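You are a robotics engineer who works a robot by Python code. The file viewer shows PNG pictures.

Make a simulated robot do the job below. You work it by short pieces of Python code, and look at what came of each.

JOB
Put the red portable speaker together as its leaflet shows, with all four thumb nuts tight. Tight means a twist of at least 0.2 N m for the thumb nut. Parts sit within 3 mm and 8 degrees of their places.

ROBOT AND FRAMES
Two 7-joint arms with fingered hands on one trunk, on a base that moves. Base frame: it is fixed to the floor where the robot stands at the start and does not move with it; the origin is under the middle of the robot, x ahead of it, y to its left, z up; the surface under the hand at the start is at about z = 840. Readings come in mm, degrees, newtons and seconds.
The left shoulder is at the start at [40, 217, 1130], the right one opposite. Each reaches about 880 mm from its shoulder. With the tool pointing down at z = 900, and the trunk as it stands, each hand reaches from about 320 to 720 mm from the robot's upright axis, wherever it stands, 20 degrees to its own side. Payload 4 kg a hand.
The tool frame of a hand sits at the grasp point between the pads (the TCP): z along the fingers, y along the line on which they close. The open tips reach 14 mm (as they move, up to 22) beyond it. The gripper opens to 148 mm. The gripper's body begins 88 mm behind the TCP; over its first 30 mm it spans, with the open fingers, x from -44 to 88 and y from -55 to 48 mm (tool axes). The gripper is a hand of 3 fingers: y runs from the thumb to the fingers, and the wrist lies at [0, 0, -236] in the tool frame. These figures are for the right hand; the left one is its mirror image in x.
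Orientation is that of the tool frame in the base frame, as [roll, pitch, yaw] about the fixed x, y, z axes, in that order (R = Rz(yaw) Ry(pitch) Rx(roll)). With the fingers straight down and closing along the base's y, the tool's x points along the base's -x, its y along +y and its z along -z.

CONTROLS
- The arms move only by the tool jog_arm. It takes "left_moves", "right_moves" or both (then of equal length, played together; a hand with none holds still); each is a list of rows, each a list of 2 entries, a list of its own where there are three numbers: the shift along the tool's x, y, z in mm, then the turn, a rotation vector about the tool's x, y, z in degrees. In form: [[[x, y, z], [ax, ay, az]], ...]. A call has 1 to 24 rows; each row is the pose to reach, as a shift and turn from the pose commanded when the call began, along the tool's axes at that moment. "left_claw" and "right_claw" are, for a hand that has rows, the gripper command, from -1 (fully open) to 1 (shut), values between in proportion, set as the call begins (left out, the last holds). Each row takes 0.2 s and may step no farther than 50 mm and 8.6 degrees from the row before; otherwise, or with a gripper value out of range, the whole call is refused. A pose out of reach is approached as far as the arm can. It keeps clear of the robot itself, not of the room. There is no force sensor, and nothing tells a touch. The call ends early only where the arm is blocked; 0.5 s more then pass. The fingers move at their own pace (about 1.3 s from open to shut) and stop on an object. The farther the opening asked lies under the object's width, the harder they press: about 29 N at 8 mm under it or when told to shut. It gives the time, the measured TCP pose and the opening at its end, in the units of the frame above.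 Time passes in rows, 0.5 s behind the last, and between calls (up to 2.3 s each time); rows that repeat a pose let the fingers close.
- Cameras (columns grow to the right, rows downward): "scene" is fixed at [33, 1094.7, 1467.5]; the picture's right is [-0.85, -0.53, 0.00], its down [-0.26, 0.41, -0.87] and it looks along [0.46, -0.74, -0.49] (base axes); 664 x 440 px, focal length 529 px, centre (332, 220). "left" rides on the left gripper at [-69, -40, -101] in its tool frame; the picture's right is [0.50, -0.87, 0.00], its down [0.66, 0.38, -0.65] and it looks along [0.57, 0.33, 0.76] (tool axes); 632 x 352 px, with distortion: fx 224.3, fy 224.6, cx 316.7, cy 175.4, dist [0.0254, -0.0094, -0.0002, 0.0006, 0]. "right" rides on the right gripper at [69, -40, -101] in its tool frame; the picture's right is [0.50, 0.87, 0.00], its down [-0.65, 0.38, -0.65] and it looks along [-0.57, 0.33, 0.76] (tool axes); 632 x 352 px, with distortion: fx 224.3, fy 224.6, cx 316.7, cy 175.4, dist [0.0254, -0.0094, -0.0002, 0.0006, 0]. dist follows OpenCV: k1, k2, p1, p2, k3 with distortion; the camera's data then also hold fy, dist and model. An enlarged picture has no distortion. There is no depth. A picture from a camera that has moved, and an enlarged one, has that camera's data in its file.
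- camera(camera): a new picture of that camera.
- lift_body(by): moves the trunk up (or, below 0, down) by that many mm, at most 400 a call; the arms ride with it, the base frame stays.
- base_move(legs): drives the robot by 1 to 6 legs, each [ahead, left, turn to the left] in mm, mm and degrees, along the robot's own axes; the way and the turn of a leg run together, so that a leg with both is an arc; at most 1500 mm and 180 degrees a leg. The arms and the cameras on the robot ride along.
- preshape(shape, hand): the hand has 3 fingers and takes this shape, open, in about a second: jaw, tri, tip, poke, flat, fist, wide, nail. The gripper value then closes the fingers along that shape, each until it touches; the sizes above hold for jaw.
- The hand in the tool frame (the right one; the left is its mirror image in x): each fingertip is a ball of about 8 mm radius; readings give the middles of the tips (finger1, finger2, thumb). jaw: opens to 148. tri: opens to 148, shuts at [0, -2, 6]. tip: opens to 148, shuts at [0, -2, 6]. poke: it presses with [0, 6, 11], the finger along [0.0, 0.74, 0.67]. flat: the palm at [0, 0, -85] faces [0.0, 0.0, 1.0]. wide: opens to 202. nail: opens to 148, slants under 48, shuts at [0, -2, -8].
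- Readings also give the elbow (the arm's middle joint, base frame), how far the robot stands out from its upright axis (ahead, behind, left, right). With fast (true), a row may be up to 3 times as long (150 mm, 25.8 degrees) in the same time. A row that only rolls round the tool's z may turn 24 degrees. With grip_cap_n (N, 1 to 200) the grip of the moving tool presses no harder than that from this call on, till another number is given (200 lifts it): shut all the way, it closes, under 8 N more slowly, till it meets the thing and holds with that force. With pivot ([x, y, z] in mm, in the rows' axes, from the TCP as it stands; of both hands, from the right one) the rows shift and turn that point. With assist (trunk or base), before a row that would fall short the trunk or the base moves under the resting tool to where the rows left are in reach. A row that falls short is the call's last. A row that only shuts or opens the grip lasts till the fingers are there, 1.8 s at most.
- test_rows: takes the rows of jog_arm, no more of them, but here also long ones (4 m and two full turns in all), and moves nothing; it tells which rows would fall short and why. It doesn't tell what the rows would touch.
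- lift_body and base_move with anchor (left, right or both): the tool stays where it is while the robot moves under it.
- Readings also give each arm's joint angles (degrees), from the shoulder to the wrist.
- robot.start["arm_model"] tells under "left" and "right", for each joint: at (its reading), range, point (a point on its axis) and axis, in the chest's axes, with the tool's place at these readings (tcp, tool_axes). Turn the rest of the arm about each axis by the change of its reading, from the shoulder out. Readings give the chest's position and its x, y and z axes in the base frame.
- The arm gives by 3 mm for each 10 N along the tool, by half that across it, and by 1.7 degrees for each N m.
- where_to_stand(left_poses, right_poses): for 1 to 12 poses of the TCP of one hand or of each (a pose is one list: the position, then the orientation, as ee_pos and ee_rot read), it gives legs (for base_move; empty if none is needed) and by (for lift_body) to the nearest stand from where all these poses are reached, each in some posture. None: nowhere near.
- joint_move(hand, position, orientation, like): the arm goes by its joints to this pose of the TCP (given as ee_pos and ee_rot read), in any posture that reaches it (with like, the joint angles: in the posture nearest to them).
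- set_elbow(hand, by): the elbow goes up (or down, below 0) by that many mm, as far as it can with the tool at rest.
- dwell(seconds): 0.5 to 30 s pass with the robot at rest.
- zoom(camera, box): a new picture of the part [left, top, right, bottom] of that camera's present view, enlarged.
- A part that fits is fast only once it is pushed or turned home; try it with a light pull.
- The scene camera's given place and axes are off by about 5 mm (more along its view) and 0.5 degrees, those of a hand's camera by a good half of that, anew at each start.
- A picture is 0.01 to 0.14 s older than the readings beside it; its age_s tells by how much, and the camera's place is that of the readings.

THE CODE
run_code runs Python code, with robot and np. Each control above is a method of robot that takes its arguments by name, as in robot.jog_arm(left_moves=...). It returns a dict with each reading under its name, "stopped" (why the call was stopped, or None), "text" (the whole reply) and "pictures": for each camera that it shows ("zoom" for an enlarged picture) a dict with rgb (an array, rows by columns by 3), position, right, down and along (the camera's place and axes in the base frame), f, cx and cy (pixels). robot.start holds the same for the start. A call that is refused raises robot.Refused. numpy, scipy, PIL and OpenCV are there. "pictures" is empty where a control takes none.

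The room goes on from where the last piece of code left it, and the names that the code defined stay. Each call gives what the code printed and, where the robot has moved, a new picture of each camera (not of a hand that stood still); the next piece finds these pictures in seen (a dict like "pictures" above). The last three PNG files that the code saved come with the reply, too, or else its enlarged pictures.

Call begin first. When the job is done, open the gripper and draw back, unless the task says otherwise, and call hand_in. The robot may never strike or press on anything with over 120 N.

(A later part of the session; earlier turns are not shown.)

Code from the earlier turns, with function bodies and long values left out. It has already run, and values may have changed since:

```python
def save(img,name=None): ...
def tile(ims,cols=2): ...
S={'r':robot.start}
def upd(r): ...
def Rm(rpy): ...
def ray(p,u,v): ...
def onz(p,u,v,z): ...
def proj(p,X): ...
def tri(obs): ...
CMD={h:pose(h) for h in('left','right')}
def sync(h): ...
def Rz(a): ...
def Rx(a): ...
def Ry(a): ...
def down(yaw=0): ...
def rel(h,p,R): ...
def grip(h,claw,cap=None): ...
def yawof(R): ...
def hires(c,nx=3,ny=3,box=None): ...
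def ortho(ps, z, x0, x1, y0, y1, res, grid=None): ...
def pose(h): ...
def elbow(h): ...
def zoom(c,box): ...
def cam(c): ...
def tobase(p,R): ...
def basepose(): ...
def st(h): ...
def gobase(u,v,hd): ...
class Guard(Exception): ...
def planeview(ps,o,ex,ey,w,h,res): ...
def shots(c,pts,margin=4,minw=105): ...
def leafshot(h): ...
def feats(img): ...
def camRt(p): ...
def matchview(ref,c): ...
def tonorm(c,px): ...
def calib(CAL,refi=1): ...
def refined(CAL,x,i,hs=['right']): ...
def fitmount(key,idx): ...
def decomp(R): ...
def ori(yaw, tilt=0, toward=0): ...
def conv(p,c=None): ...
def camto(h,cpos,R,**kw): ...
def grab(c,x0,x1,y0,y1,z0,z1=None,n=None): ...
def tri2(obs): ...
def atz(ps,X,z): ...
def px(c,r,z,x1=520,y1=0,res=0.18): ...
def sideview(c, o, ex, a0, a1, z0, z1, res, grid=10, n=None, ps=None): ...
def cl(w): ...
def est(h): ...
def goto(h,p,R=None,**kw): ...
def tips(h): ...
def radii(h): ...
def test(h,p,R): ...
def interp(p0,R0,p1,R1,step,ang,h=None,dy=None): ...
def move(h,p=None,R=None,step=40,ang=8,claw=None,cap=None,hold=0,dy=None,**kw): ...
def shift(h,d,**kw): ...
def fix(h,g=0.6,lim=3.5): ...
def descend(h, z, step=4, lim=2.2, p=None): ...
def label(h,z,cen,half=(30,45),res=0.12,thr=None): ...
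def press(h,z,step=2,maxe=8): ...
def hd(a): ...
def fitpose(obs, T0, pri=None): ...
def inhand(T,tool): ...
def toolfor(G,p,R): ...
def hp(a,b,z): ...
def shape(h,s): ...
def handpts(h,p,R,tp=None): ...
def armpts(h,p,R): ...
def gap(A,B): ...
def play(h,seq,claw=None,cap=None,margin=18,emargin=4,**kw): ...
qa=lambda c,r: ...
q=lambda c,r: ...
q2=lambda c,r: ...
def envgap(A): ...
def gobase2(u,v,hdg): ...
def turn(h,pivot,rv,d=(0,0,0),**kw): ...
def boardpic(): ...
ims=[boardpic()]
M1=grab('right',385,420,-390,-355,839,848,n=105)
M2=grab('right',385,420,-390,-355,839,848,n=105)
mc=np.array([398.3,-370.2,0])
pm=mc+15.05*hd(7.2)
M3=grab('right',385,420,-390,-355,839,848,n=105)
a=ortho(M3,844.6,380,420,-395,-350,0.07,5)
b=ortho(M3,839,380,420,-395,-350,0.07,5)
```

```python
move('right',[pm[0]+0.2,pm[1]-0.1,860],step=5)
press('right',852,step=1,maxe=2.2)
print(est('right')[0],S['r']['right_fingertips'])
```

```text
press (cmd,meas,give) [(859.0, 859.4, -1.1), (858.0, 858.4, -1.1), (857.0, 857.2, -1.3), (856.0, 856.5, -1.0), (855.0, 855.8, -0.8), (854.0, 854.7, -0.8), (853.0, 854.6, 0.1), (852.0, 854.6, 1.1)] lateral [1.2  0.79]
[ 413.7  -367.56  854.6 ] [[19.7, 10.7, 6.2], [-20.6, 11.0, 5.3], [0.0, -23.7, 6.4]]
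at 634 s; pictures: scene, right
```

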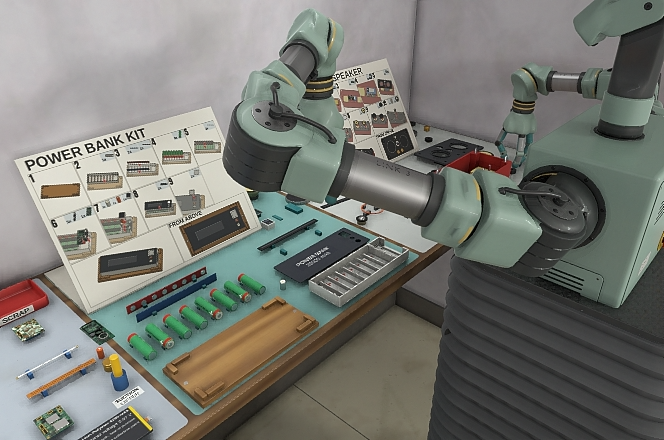

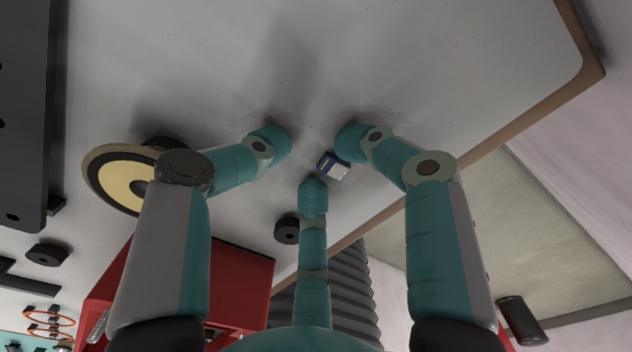

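```python
move('right',[*CMD['right'][0][:2],854.0])
grip('right',cl(23),cap=5);print(S['r']['right_fingertips'],S['r']['right_opening'],est('right')[0])
ims=[ortho(grab('right',385,420,-390,-355,839,848,n=105),844.6,380,420,-395,-345,0.08,5)]
grip('right',cl(17),cap=5);print(S['r']['right_fingertips'],S['r']['right_opening'],est('right')[0])
ims.append(ortho(grab('right',385,420,-390,-355,839,848,n=105),844.6,380,420,-395,-345,0.08,5))
save(tile(ims))
```

```text
[[15.7, 9.0, 4.4], [-15.3, 7.6, 4.2], [-0.4, -17.1, 6.1]] 21.6 [ 413.8  -368.5   854.37]
[[11.2, 5.0, 3.9], [-10.9, 5.6, 4.2], [-0.1, -12.7, 4.0]] 18.6 [ 413.29 -368.03  854.18]
at 637 s; pictures: scene, right, im0079.png
```

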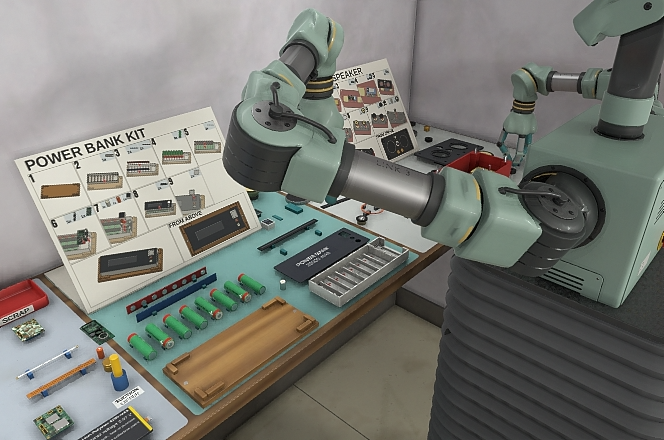

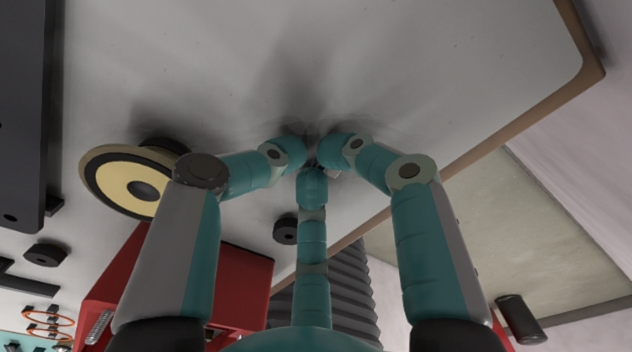

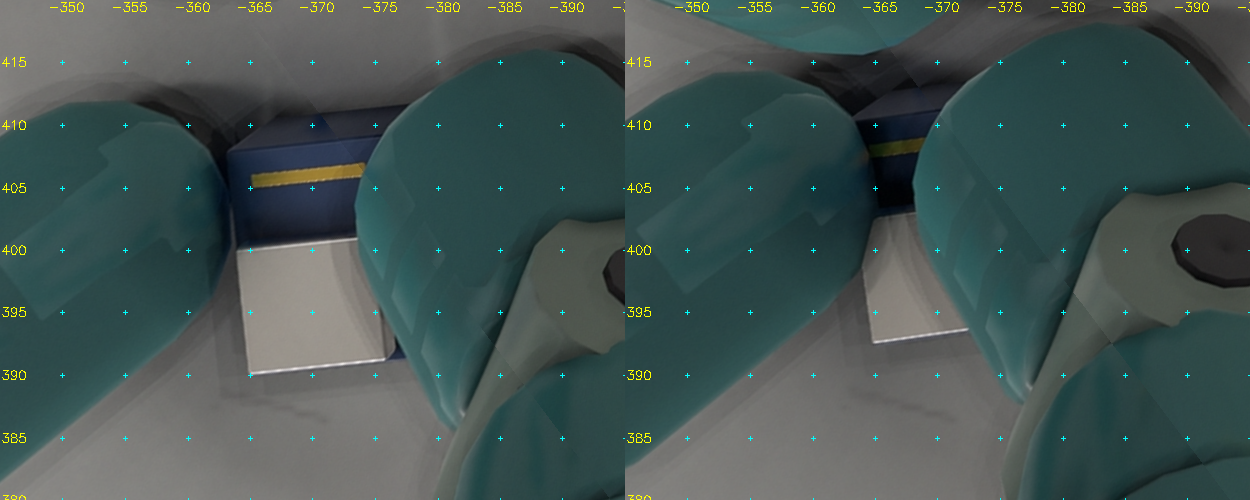

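```python
shift('right',[0,0,6],step=2);print(S['r']['right_fingertips'],S['r']['right_opening'],est('right')[0])
V=grab('right',385,420,-390,-355,839,856,n=105)
save(tile([ortho(V,844.6,380,420,-395,-345,0.08,5),ortho(V,850.6,380,420,-395,-345,0.08,5)]))
```

```text
[[15.2, 9.2, 6.4], [-13.3, 8.4, 6.1], [-0.4, -17.4, 5.9]] 18.7 [ 413.75 -368.59  860.35]
at 638 s; pictures: scene, right, im0080.png
```

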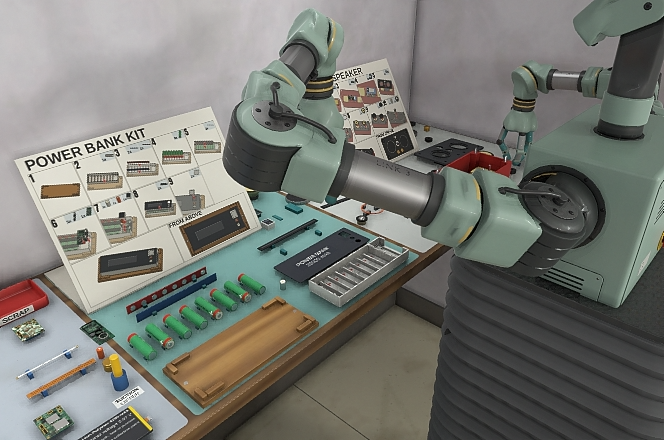

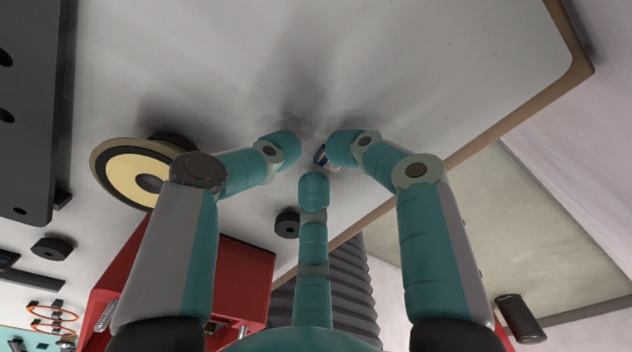

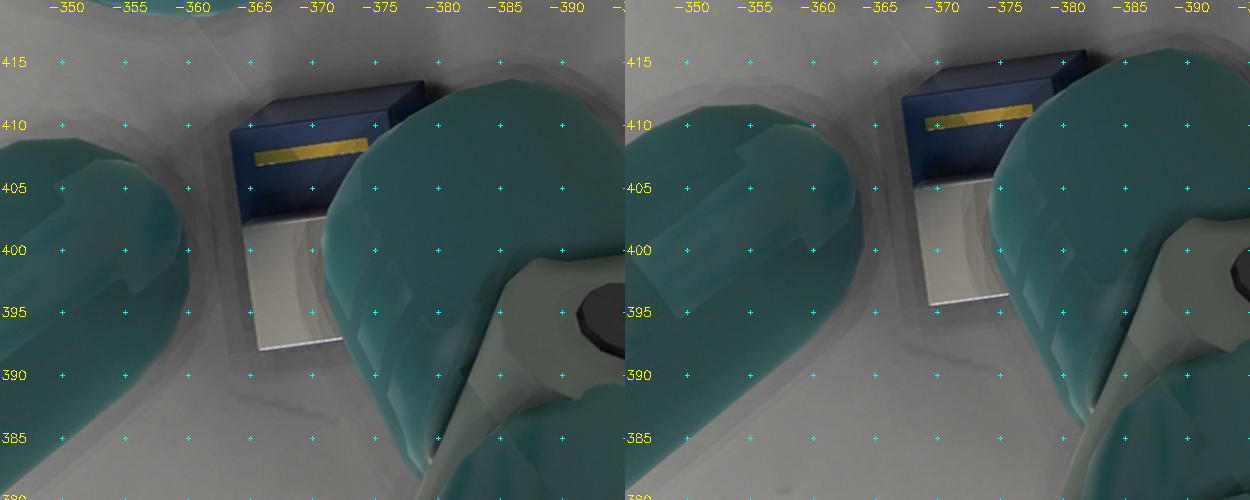

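```python
grip('right',cl(28));move('right',hold=2)
pm=np.array([410.4,-369.8,0])+5.9*hd(8.5)
move('right',[pm[0],pm[1],860],down(98.5));move('right',[pm[0],pm[1],854.4],step=2)
grip('right',1,cap=5);move('right',hold=4);print(S['r']['right_fingertips'],S['r']['right_opening'],est('right')[0])
V=grab('right',385,420,-390,-355,839,856,n=105);t0=V[0]['tool'];ims=[ortho(V,844.6,380,420,-395,-345,0.08,5)]
shift('right',[0,0,6],step=2);move('right',hold=2);print(S['r']['right_fingertips'],S['r']['right_opening'],est('right')[0])
V=grab('right',385,420,-390,-355,839,856,n=105);t1=V[0]['tool']
save(tile(ims+[ortho(V,844.6+t1[0][2]-t0[0][2],380,420,-395,-345,0.08,5)]))
```

```text
[[10.9, 5.2, 4.5], [-12.0, 5.1, 5.4], [-0.5, -5.0, 4.4]] 7.2 [ 415.94 -368.63  855.62]
[[10.2, 4.5, 4.3], [-11.0, 4.3, 5.1], [-0.5, -5.0, 4.4]] 7.1 [ 416.34 -369.05  860.34]
at 647 s; pictures: scene, right, im0081.png
```

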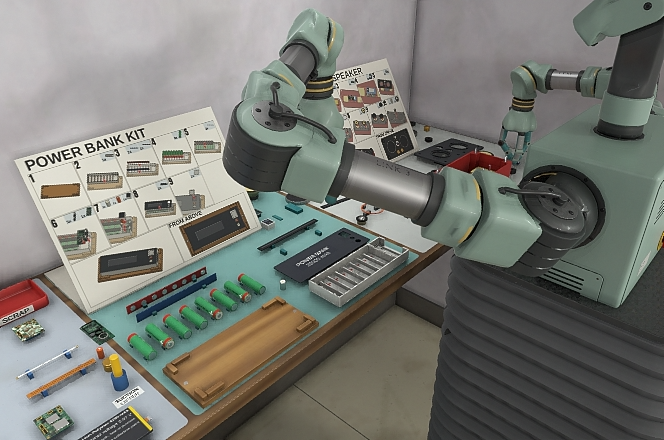

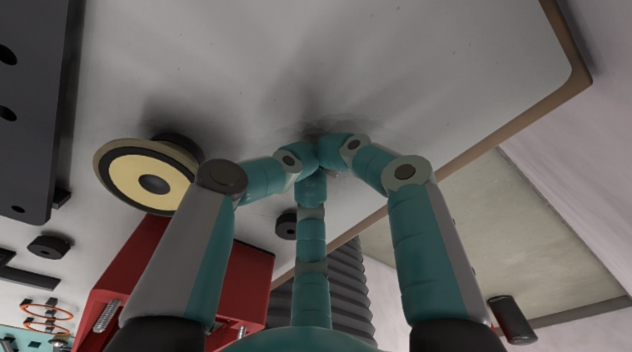

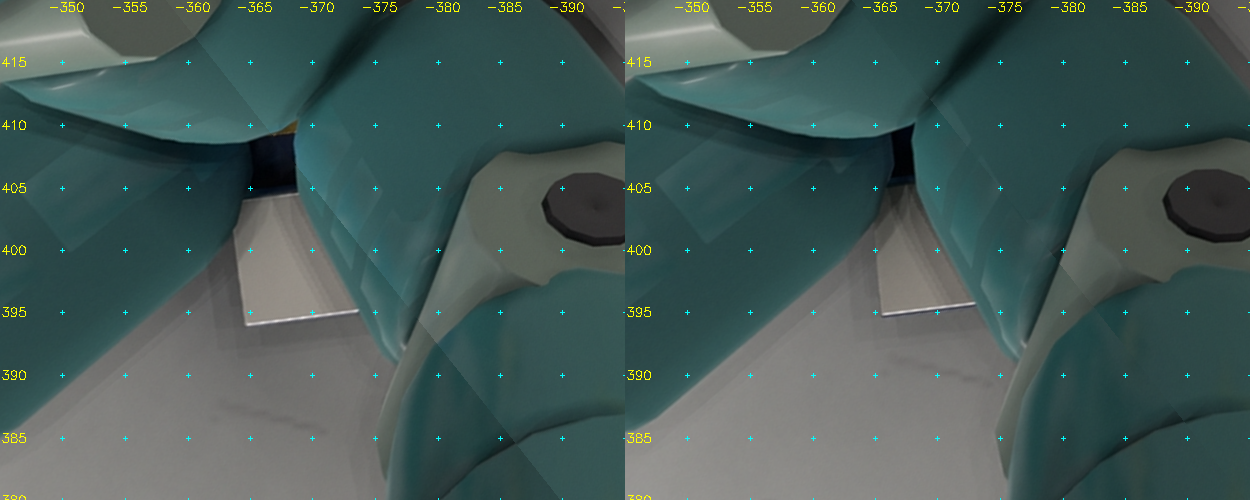

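```python
ims=[]
for k in range(2):
    upd(robot.dwell(seconds=4));print(S['r']['right_fingertips'],S['r']['right_opening'])
    V=grab('right',385,420,-390,-355,839,856,n=105);t1=V[0]['tool']
    ims.append(ortho(V,844.6+t1[0][2]-t0[0][2],380,420,-395,-345,0.08,5))
sc=cam('scene');uv=proj(sc,[405,-370,850])[0];print(uv)
ims.append(zoom('scene',[uv[0]-30,uv[1]-20,uv[0]+30,uv[1]+20])['rgb'])
save(tile(ims))
```

```text
[[10.2, 4.5, 4.3], [-11.0, 4.3, 5.1], [-0.5, -5.0, 4.4]] 7.1
[[10.2, 4.5, 4.3], [-11.0, 4.3, 5.1], [-0.5, -5.0, 4.4]] 7.1
[519.74 163.04]
at 659 s; pictures: scene, im0082.png
```

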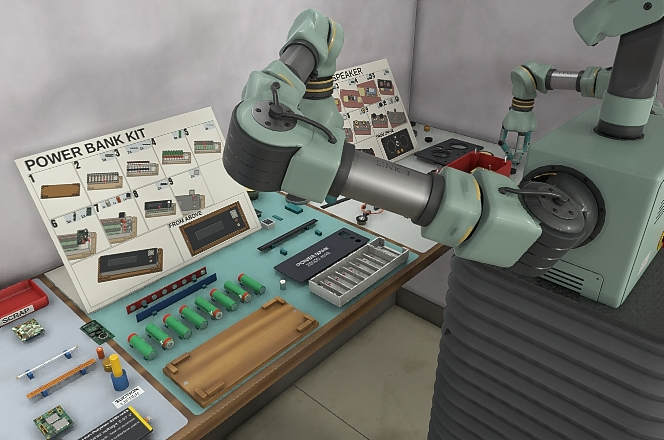

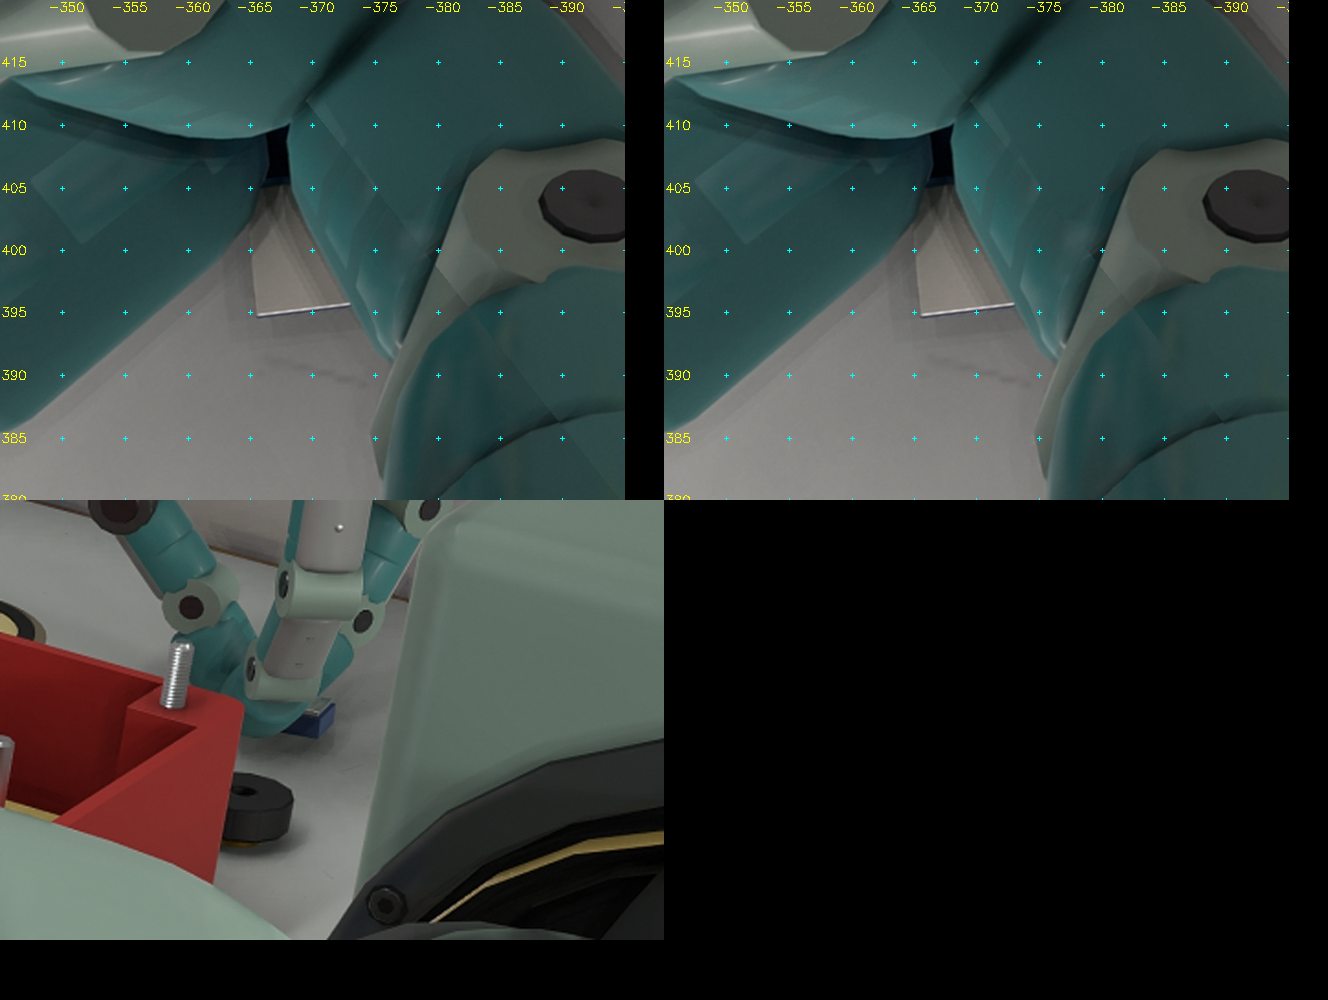

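```python
G=inhand((np.array([403.5,-370.0,843.0]),Rz(8.0)),t1);print(G[0])   # origin: middle of the module's underside
move('right',[416,-369,960],step=12)
move('right',[418,-128,960],ori(90.3,10,180),step=15,ang=3);st('right')
goto('right',[416,-128.5,930],step=10);st('right')
camto('left',[392,175,1075],ori(120,15,-90));move('left');st('left')
V=grab('right',372,412,-150,-108,878,920,n=105);t=V[0]['tool'];m=t[0]+t[1]@G[0];print(m,V[0]['position'])
zs=(t[0]+t[1]@(G[0]+G[1]@[-8,0,6.9]))[2]
save(tile([ortho(V,882,370,415,-155,-100,0.08,5),ortho(V,zs,370,415,-155,-100,0.08,5)]))
save(sideview('left',(385,-128),(1,0),-25,55,865,945,0.1,5))
```

```text
[-0.91 12.76 17.37]
right pos [ 419.37 -127.82  960.7 ] yaw 90.2 err [1.37 0.18 0.7 ] [-0.05 -0.   -0.1 ] open 7.1 j [104.8, 61.9, -96.6, 104.6, -120.2, 127.1, -2.2] elb [ 232. -290. 1171.]
right pos [ 416.77 -128.07  930.2 ] yaw 90.2 err [0.77 0.43 0.2 ] [ 0.05  0.   -0.1 ] open 7.1 j [100.3, 62.8, -95.9, 105.9, -120.3, 122.7, 0.7] elb [ 231. -293. 1153.]
left pos [392.38  66.14 995.  ] yaw 120.7 err [ 0.91  0.98 -0.11] [-0.06 -0.18 -0.14] open 146.9 j [94.1, -3.1, -75.6, 95.4, -121.8, 107.7, 95.1] elb [ 400.  402. 1160.]
[ 401.6  -126.9   915.09] [ 473.24 -200.86 1021.88]
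at 676 s; pictures: scene, right, left, im0083.png, im0084.png
```

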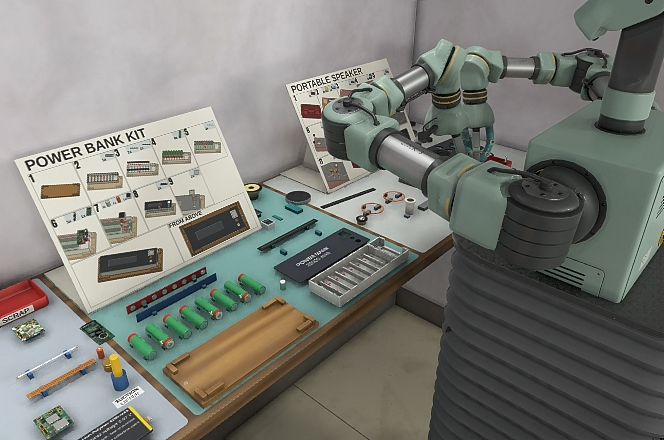

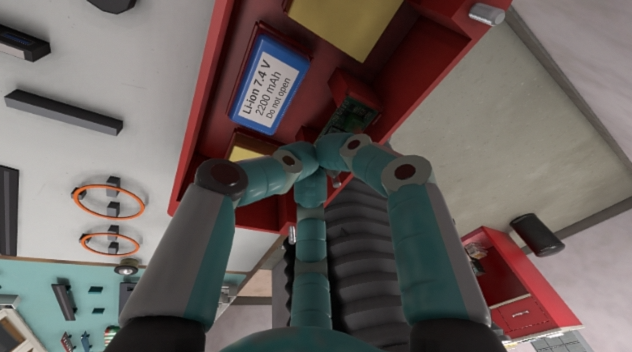

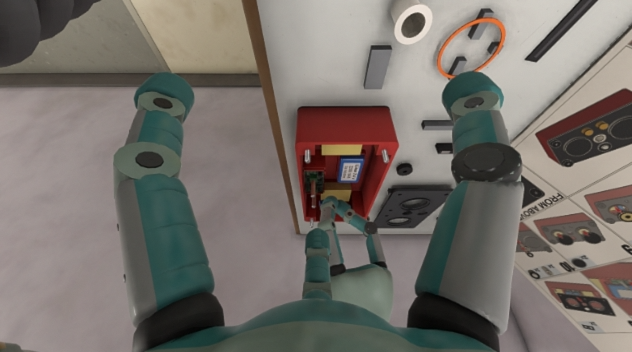

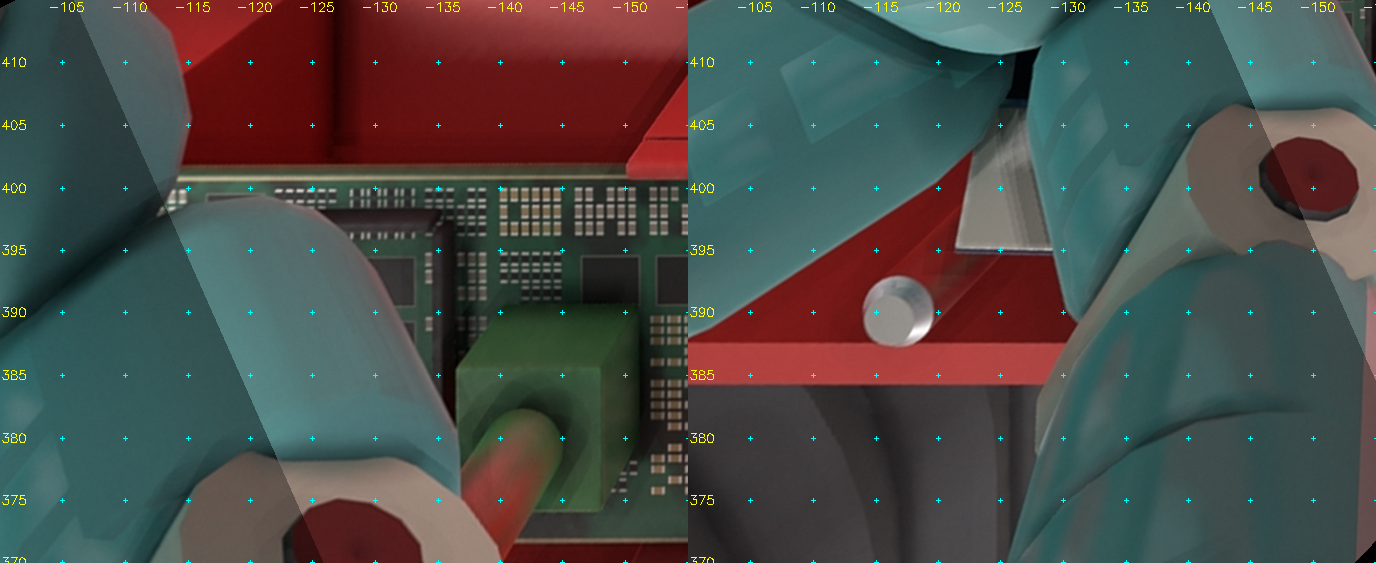

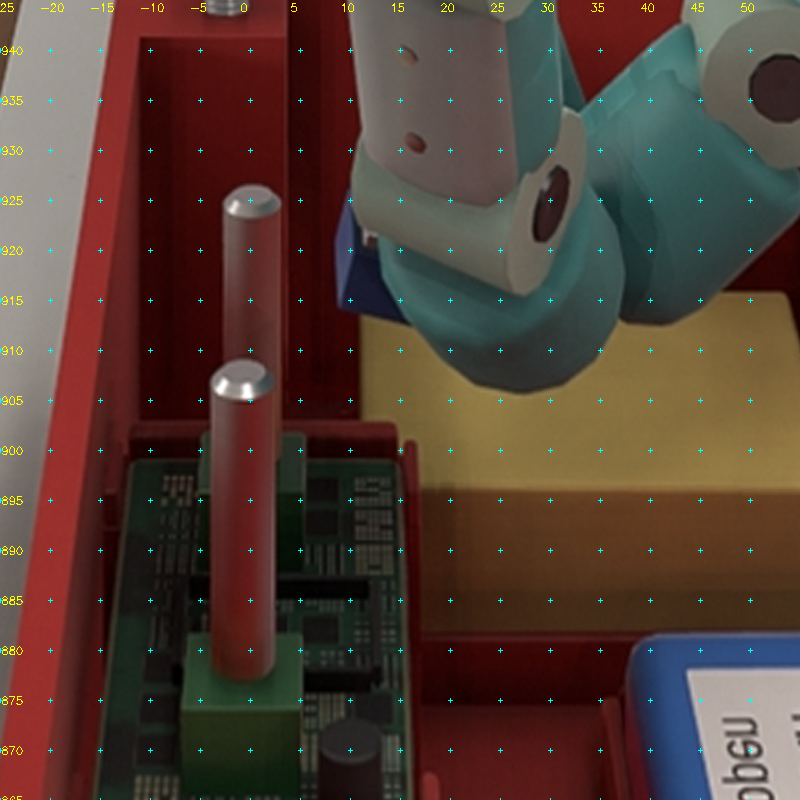

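```python
shift('right',[-4,-1.0,-20],step=8)
shift('right',[-3.2,0,-8],step=3)
ims=[sideview('left',(385,-128),(1,0),-20,45,865,925,0.1,5)]
V=grab('right',372,412,-150,-108,878,895,n=105);t=V[0]['tool'];m=t[0]+t[1]@G[0];print(m,t[0]-CMD['right'][0],S['r']['right_fingertips'])
zs=(t[0]+t[1]@(G[0]+G[1]@[-8,0,6.9]))[2]
save(tile([ortho(V,882,370,415,-155,-100,0.08,5),ortho(V,zs,370,415,-155,-100,0.08,5)]))
save(tile(ims))
```

```text
[ 395.75 -129.12  886.24] [ 2.53 -0.54 -0.87] [[10.2, 4.5, 4.3], [-11.0, 4.3, 5.1], [-0.5, -5.0, 4.4]]
at 681 s; pictures: scene, right, im0085.png, im0086.png
```

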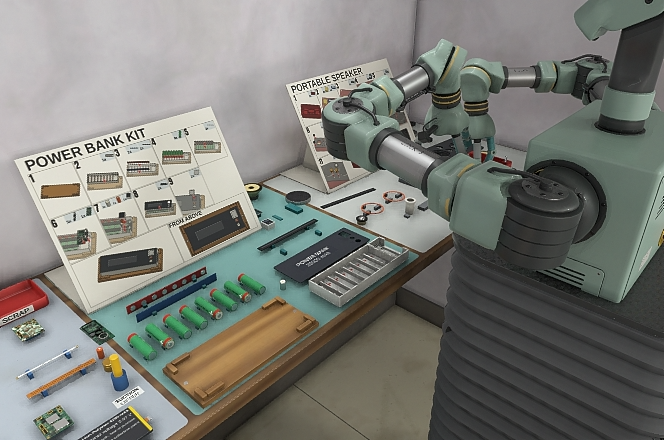

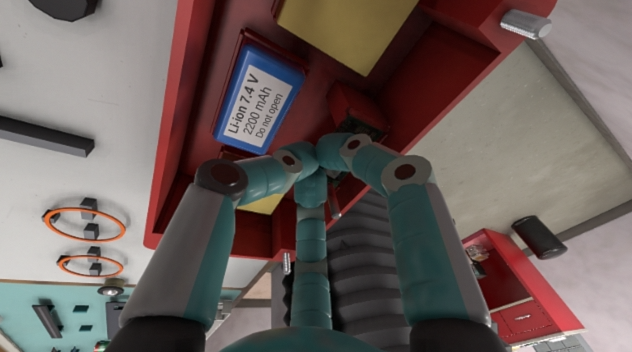

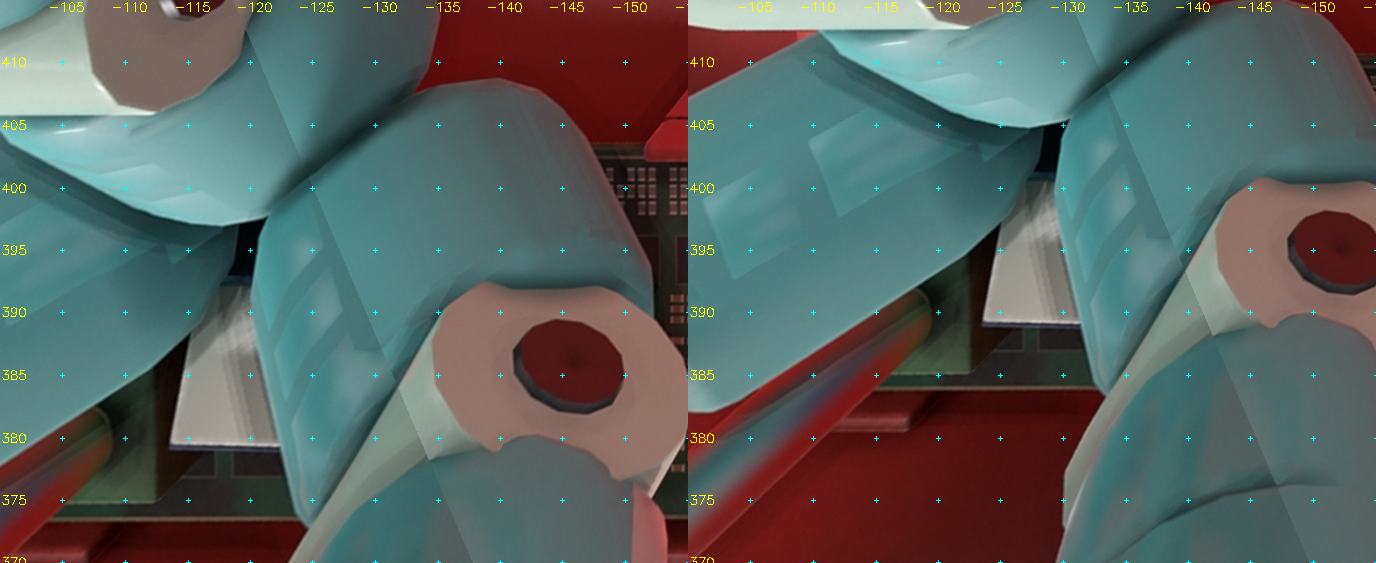

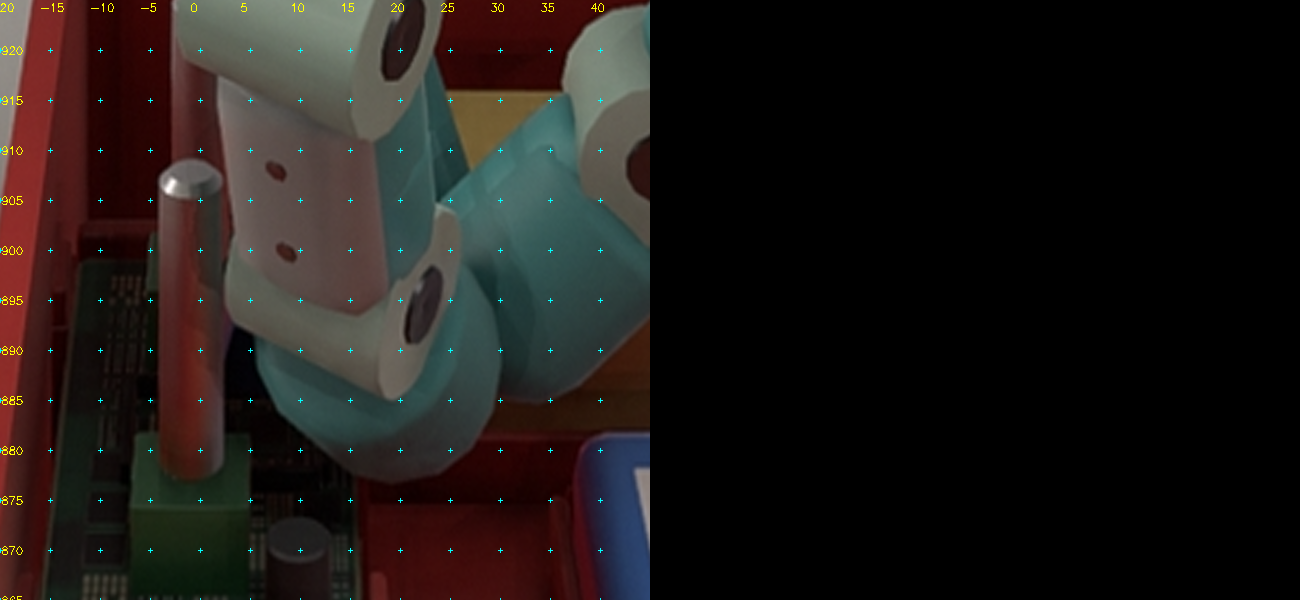

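```python
shift('right',[0,0,-3.0],step=1.5)
ims=[]
def modpic():
    V=grab('right',372,412,-150,-108,878,895,n=105);return ortho(V,886,370,415,-150,-105,0.09,5)
ims.append(modpic())
for w in(8,12,16):
    grip('right',cl(w),cap=3);move('right',hold=2);print(w,S['r']['right_fingertips']);ims.append(modpic())
save(tile(ims,4))
```

```text
8 [[10.4, 7.4, 6.2], [-9.0, 5.5, 6.1], [-0.2, -13.2, 6.0]]
12 [[12.9, 6.8, 5.9], [-12.2, 6.8, 5.4], [0.3, -13.7, 6.2]]
16 [[13.8, 8.1, 6.5], [-13.6, 8.7, 6.0], [0.2, -16.0, 6.5]]
at 690 s; pictures: scene, right, im0087.png
```

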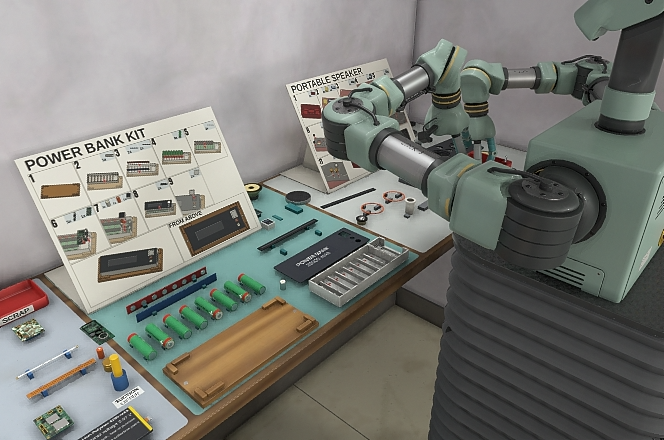

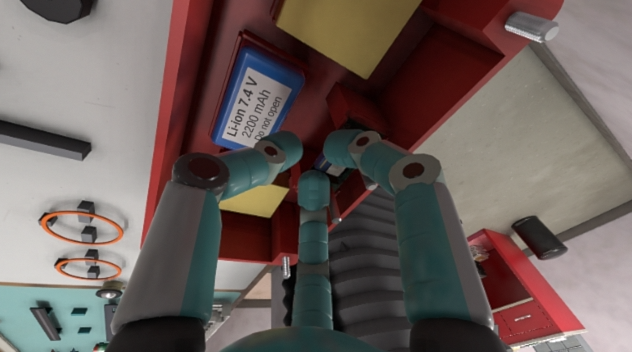

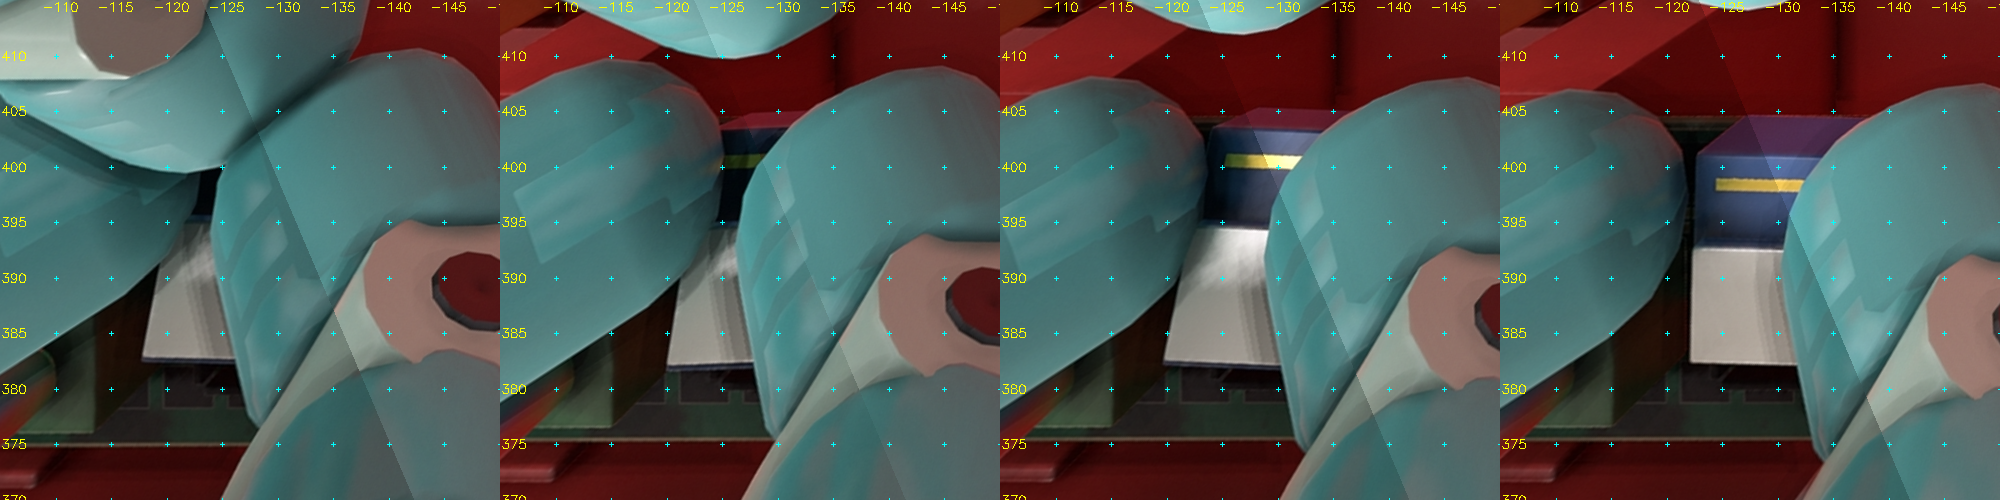

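```python
shift('right',[1.5,0,12],step=3);shift('right',[5,0,50],step=15)
move('left',CMD['left'][0]+[0,120,30])
grip('right',-1)
camto('right',[392,-128,1085],ori(150,20,0));move('right');st('right')
N1=grab('right',372,412,-150,-108,878,895,n=105);print(N1[0]['position'])
camto('right',[490,-128,1050],ori(150,0,0));move('right')
N2=grab('right',372,412,-150,-108,878,895,n=105);print(N2[0]['position'])
save(tile([ortho(N1,882,370,410,-150,-105,0.06,5),ortho(N2,882,370,410,-150,-105,0.06,5)]))
```

```text
right pos [ 350.14 -126.83  960.7 ] yaw 148.4 err [ 1.34 -1.45 -1.63] [ 0.06  0.12 -0.04] open 148.0 j [105.9, 84.7, -90.4, 142.9, -127.5, 106.1, -35.5] elb [ 100. -343. 1145.]
[ 392.49 -129.32 1083.55]
[ 490.53 -129.6  1049.32]
at 703 s; pictures: scene, right, left, im0088.png
```

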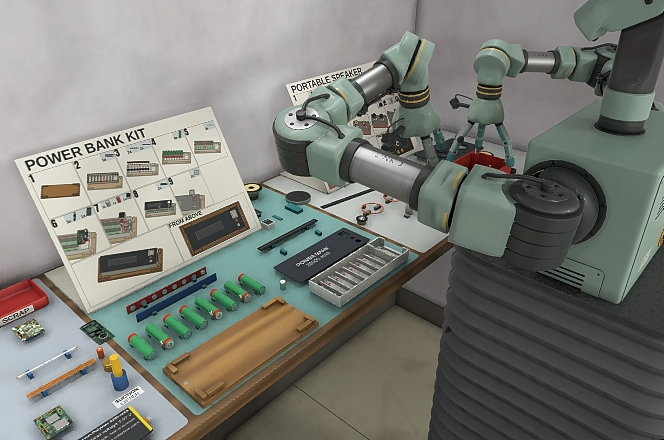

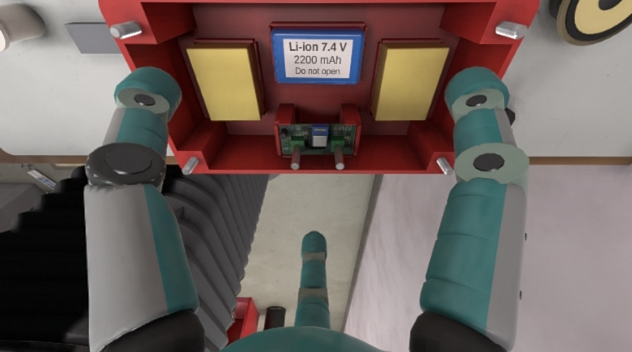

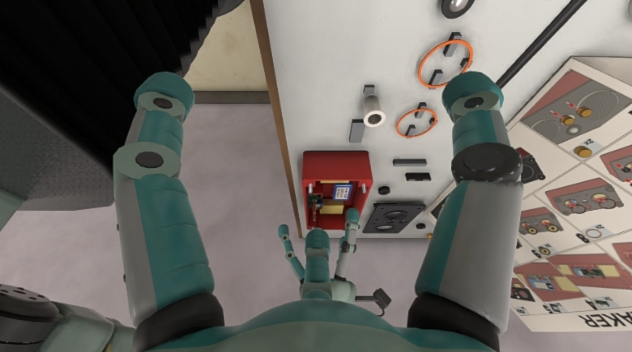

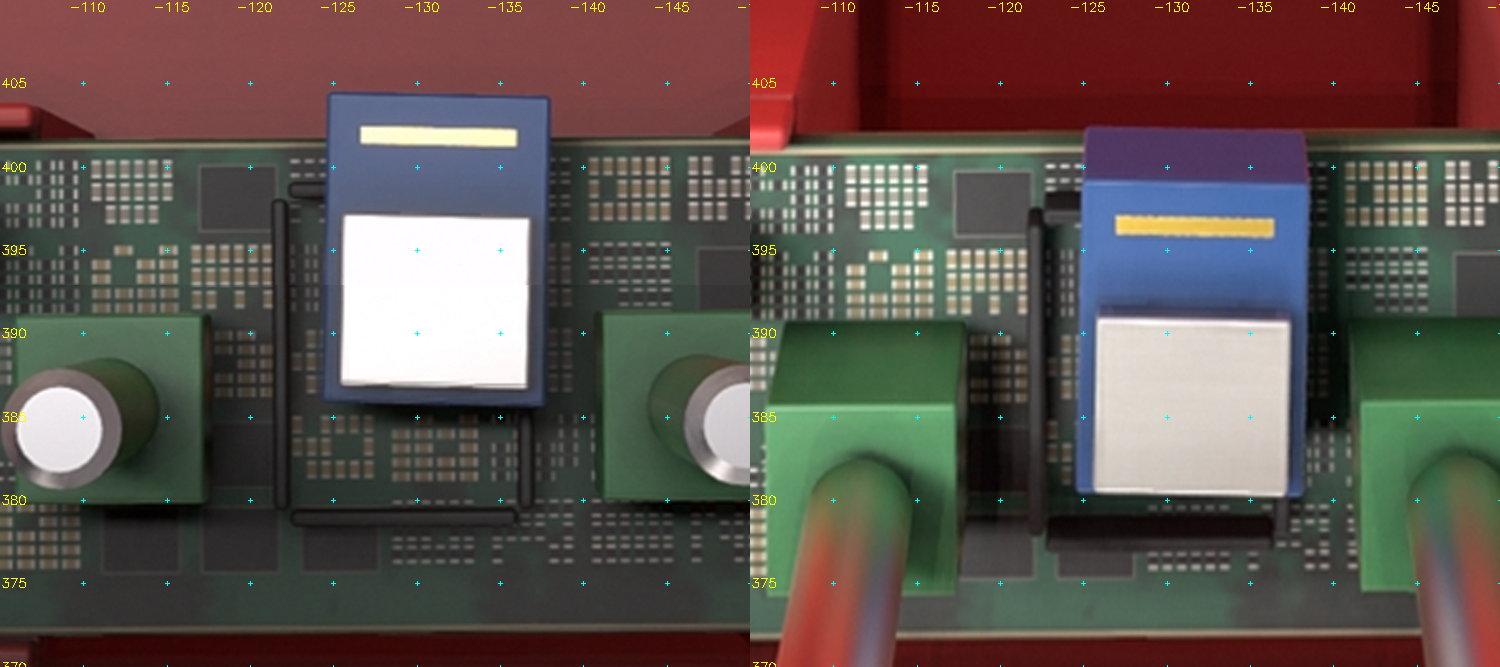

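```python
move('right',[410,-131,975],ori(90,10,180))
shape('right','poke');print(S['r']['right_fingertips'])
goto('right',[397,-132,930],step=15);fix('right')
move('right',[397,-132,916],step=5)
camto('left',[392,175,1075],ori(120,15,-90));move('left')
V=grab('right',372,412,-150,-108,878,900,n=105);print(V[0]['tool'][0])
a=sideview('left',(385,-131),(1,0),-20,45,870,935,0.1,5)
save(tile([a,ortho(V,882,365,420,-160,-100,0.09,5)]))
```

```text
[[16.2, 9.1, -33.2], [-16.1, 9.2, -31.9], [0.4, 0.1, 6.3]]
[ 395.52 -132.19  915.7 ]
at 712 s; pictures: scene, right, left, im0089.png
```

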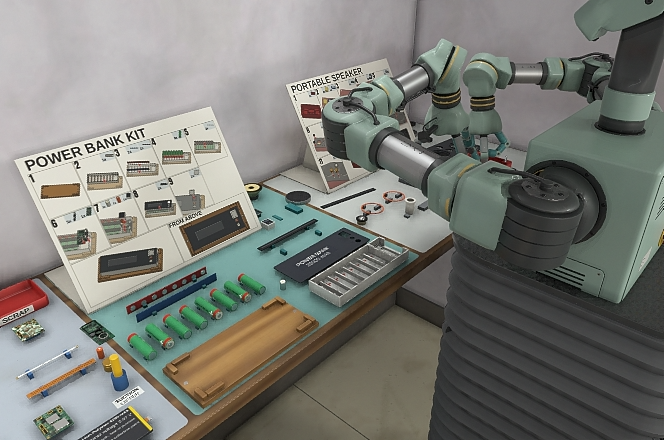

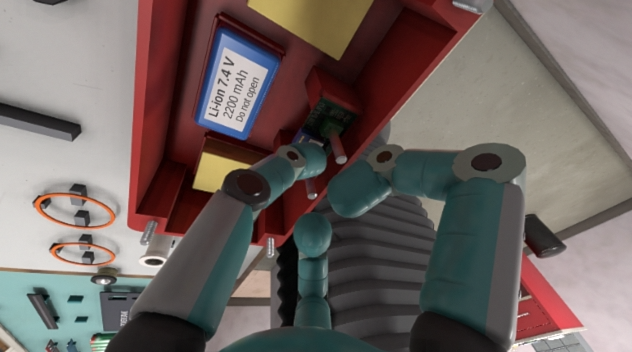

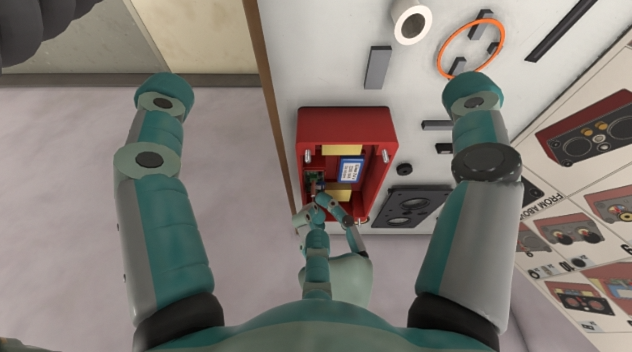

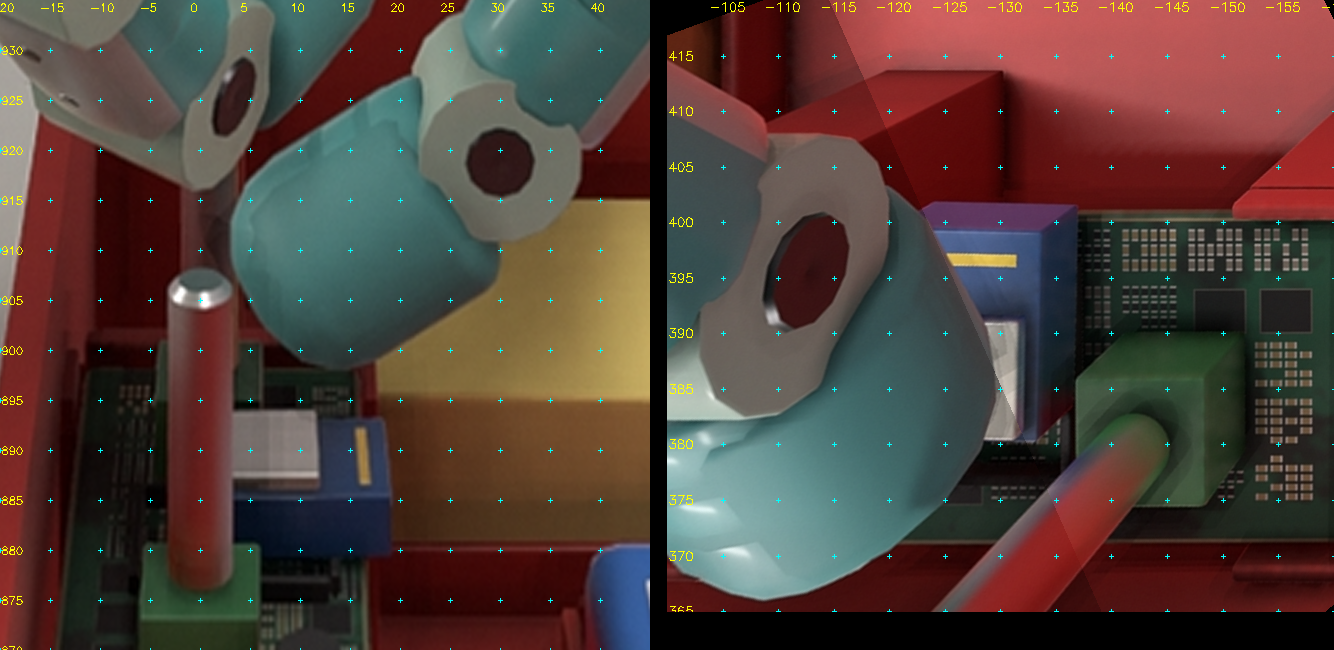

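```python
def sv(): return sideview('left',(385,-130),(1,0),-12,30,872,908,0.09,5)
def own():
    V=grab('right',372,412,-150,-108,878,900,n=105);print(V[0]['tool'][0],V[0]['tool'][0]-CMD['right'][0]);return ortho(V,882,370,406,-155,-113,0.09,5)
shift('right',[-6,0.3,-6],step=3);ims=[sv()];ow=[own()]
shift('right',[0,0,-2.5],step=1.3);ims.append(sv());ow.append(own())
shift('right',[0,0,-1.5],step=1);ims.append(sv());ow.append(own())
save(tile(ims+ow,3))
```

```text
[ 390.91 -132.19  910.89] [-0.09 -0.49  0.89]
[ 390.28 -131.95  907.82] [-0.72 -0.25  0.32]
[ 390.41 -131.69  906.88] [-0.59  0.01  0.88]
at 715 s; pictures: scene, right, im0090.png
```

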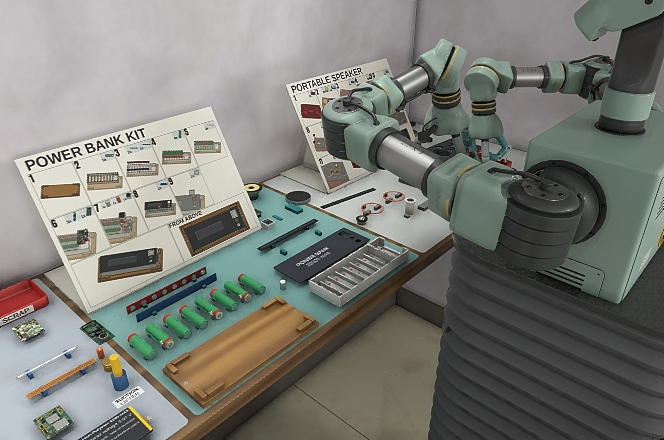

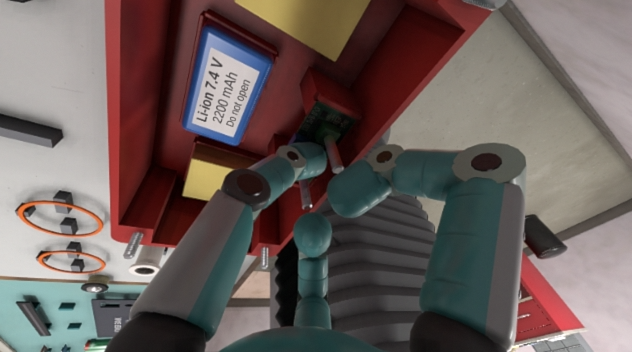

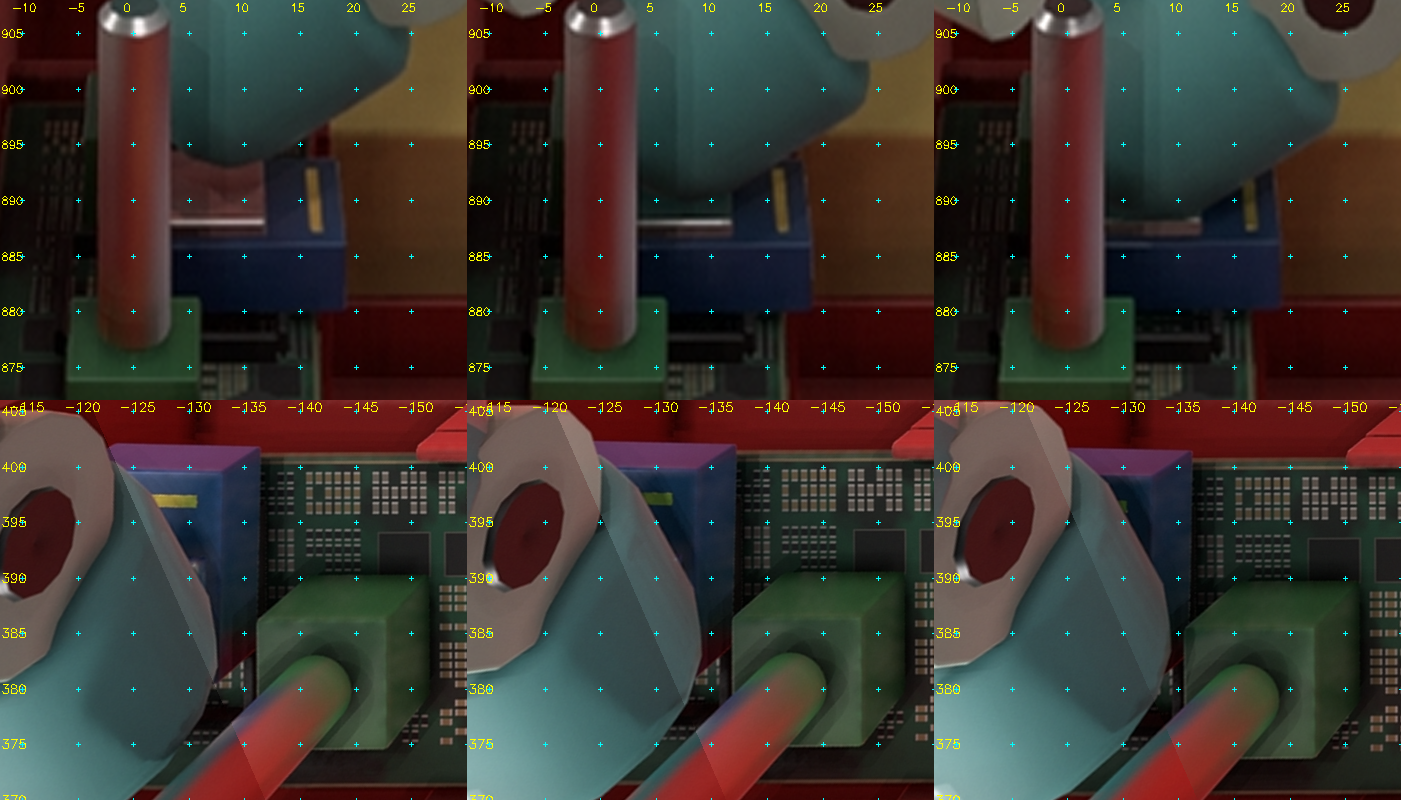

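```python
shift('right',[0,0,-1.0]);ims=[sv()];ow=[own()]
for k in range(2):
    shift('right',[0,1.0,0],hold=1);ims.append(sv());ow.append(own())
save(tile(ims+ow,3))
```

```text
[ 391.23 -132.07  905.64] [ 0.23 -0.37  0.64]
[ 390.04 -130.93  905.93] [-0.96 -0.23  0.93]
[ 390.47 -130.47  906.16] [-0.53 -0.77  1.16]
at 718 s; pictures: scene, im0091.png
```

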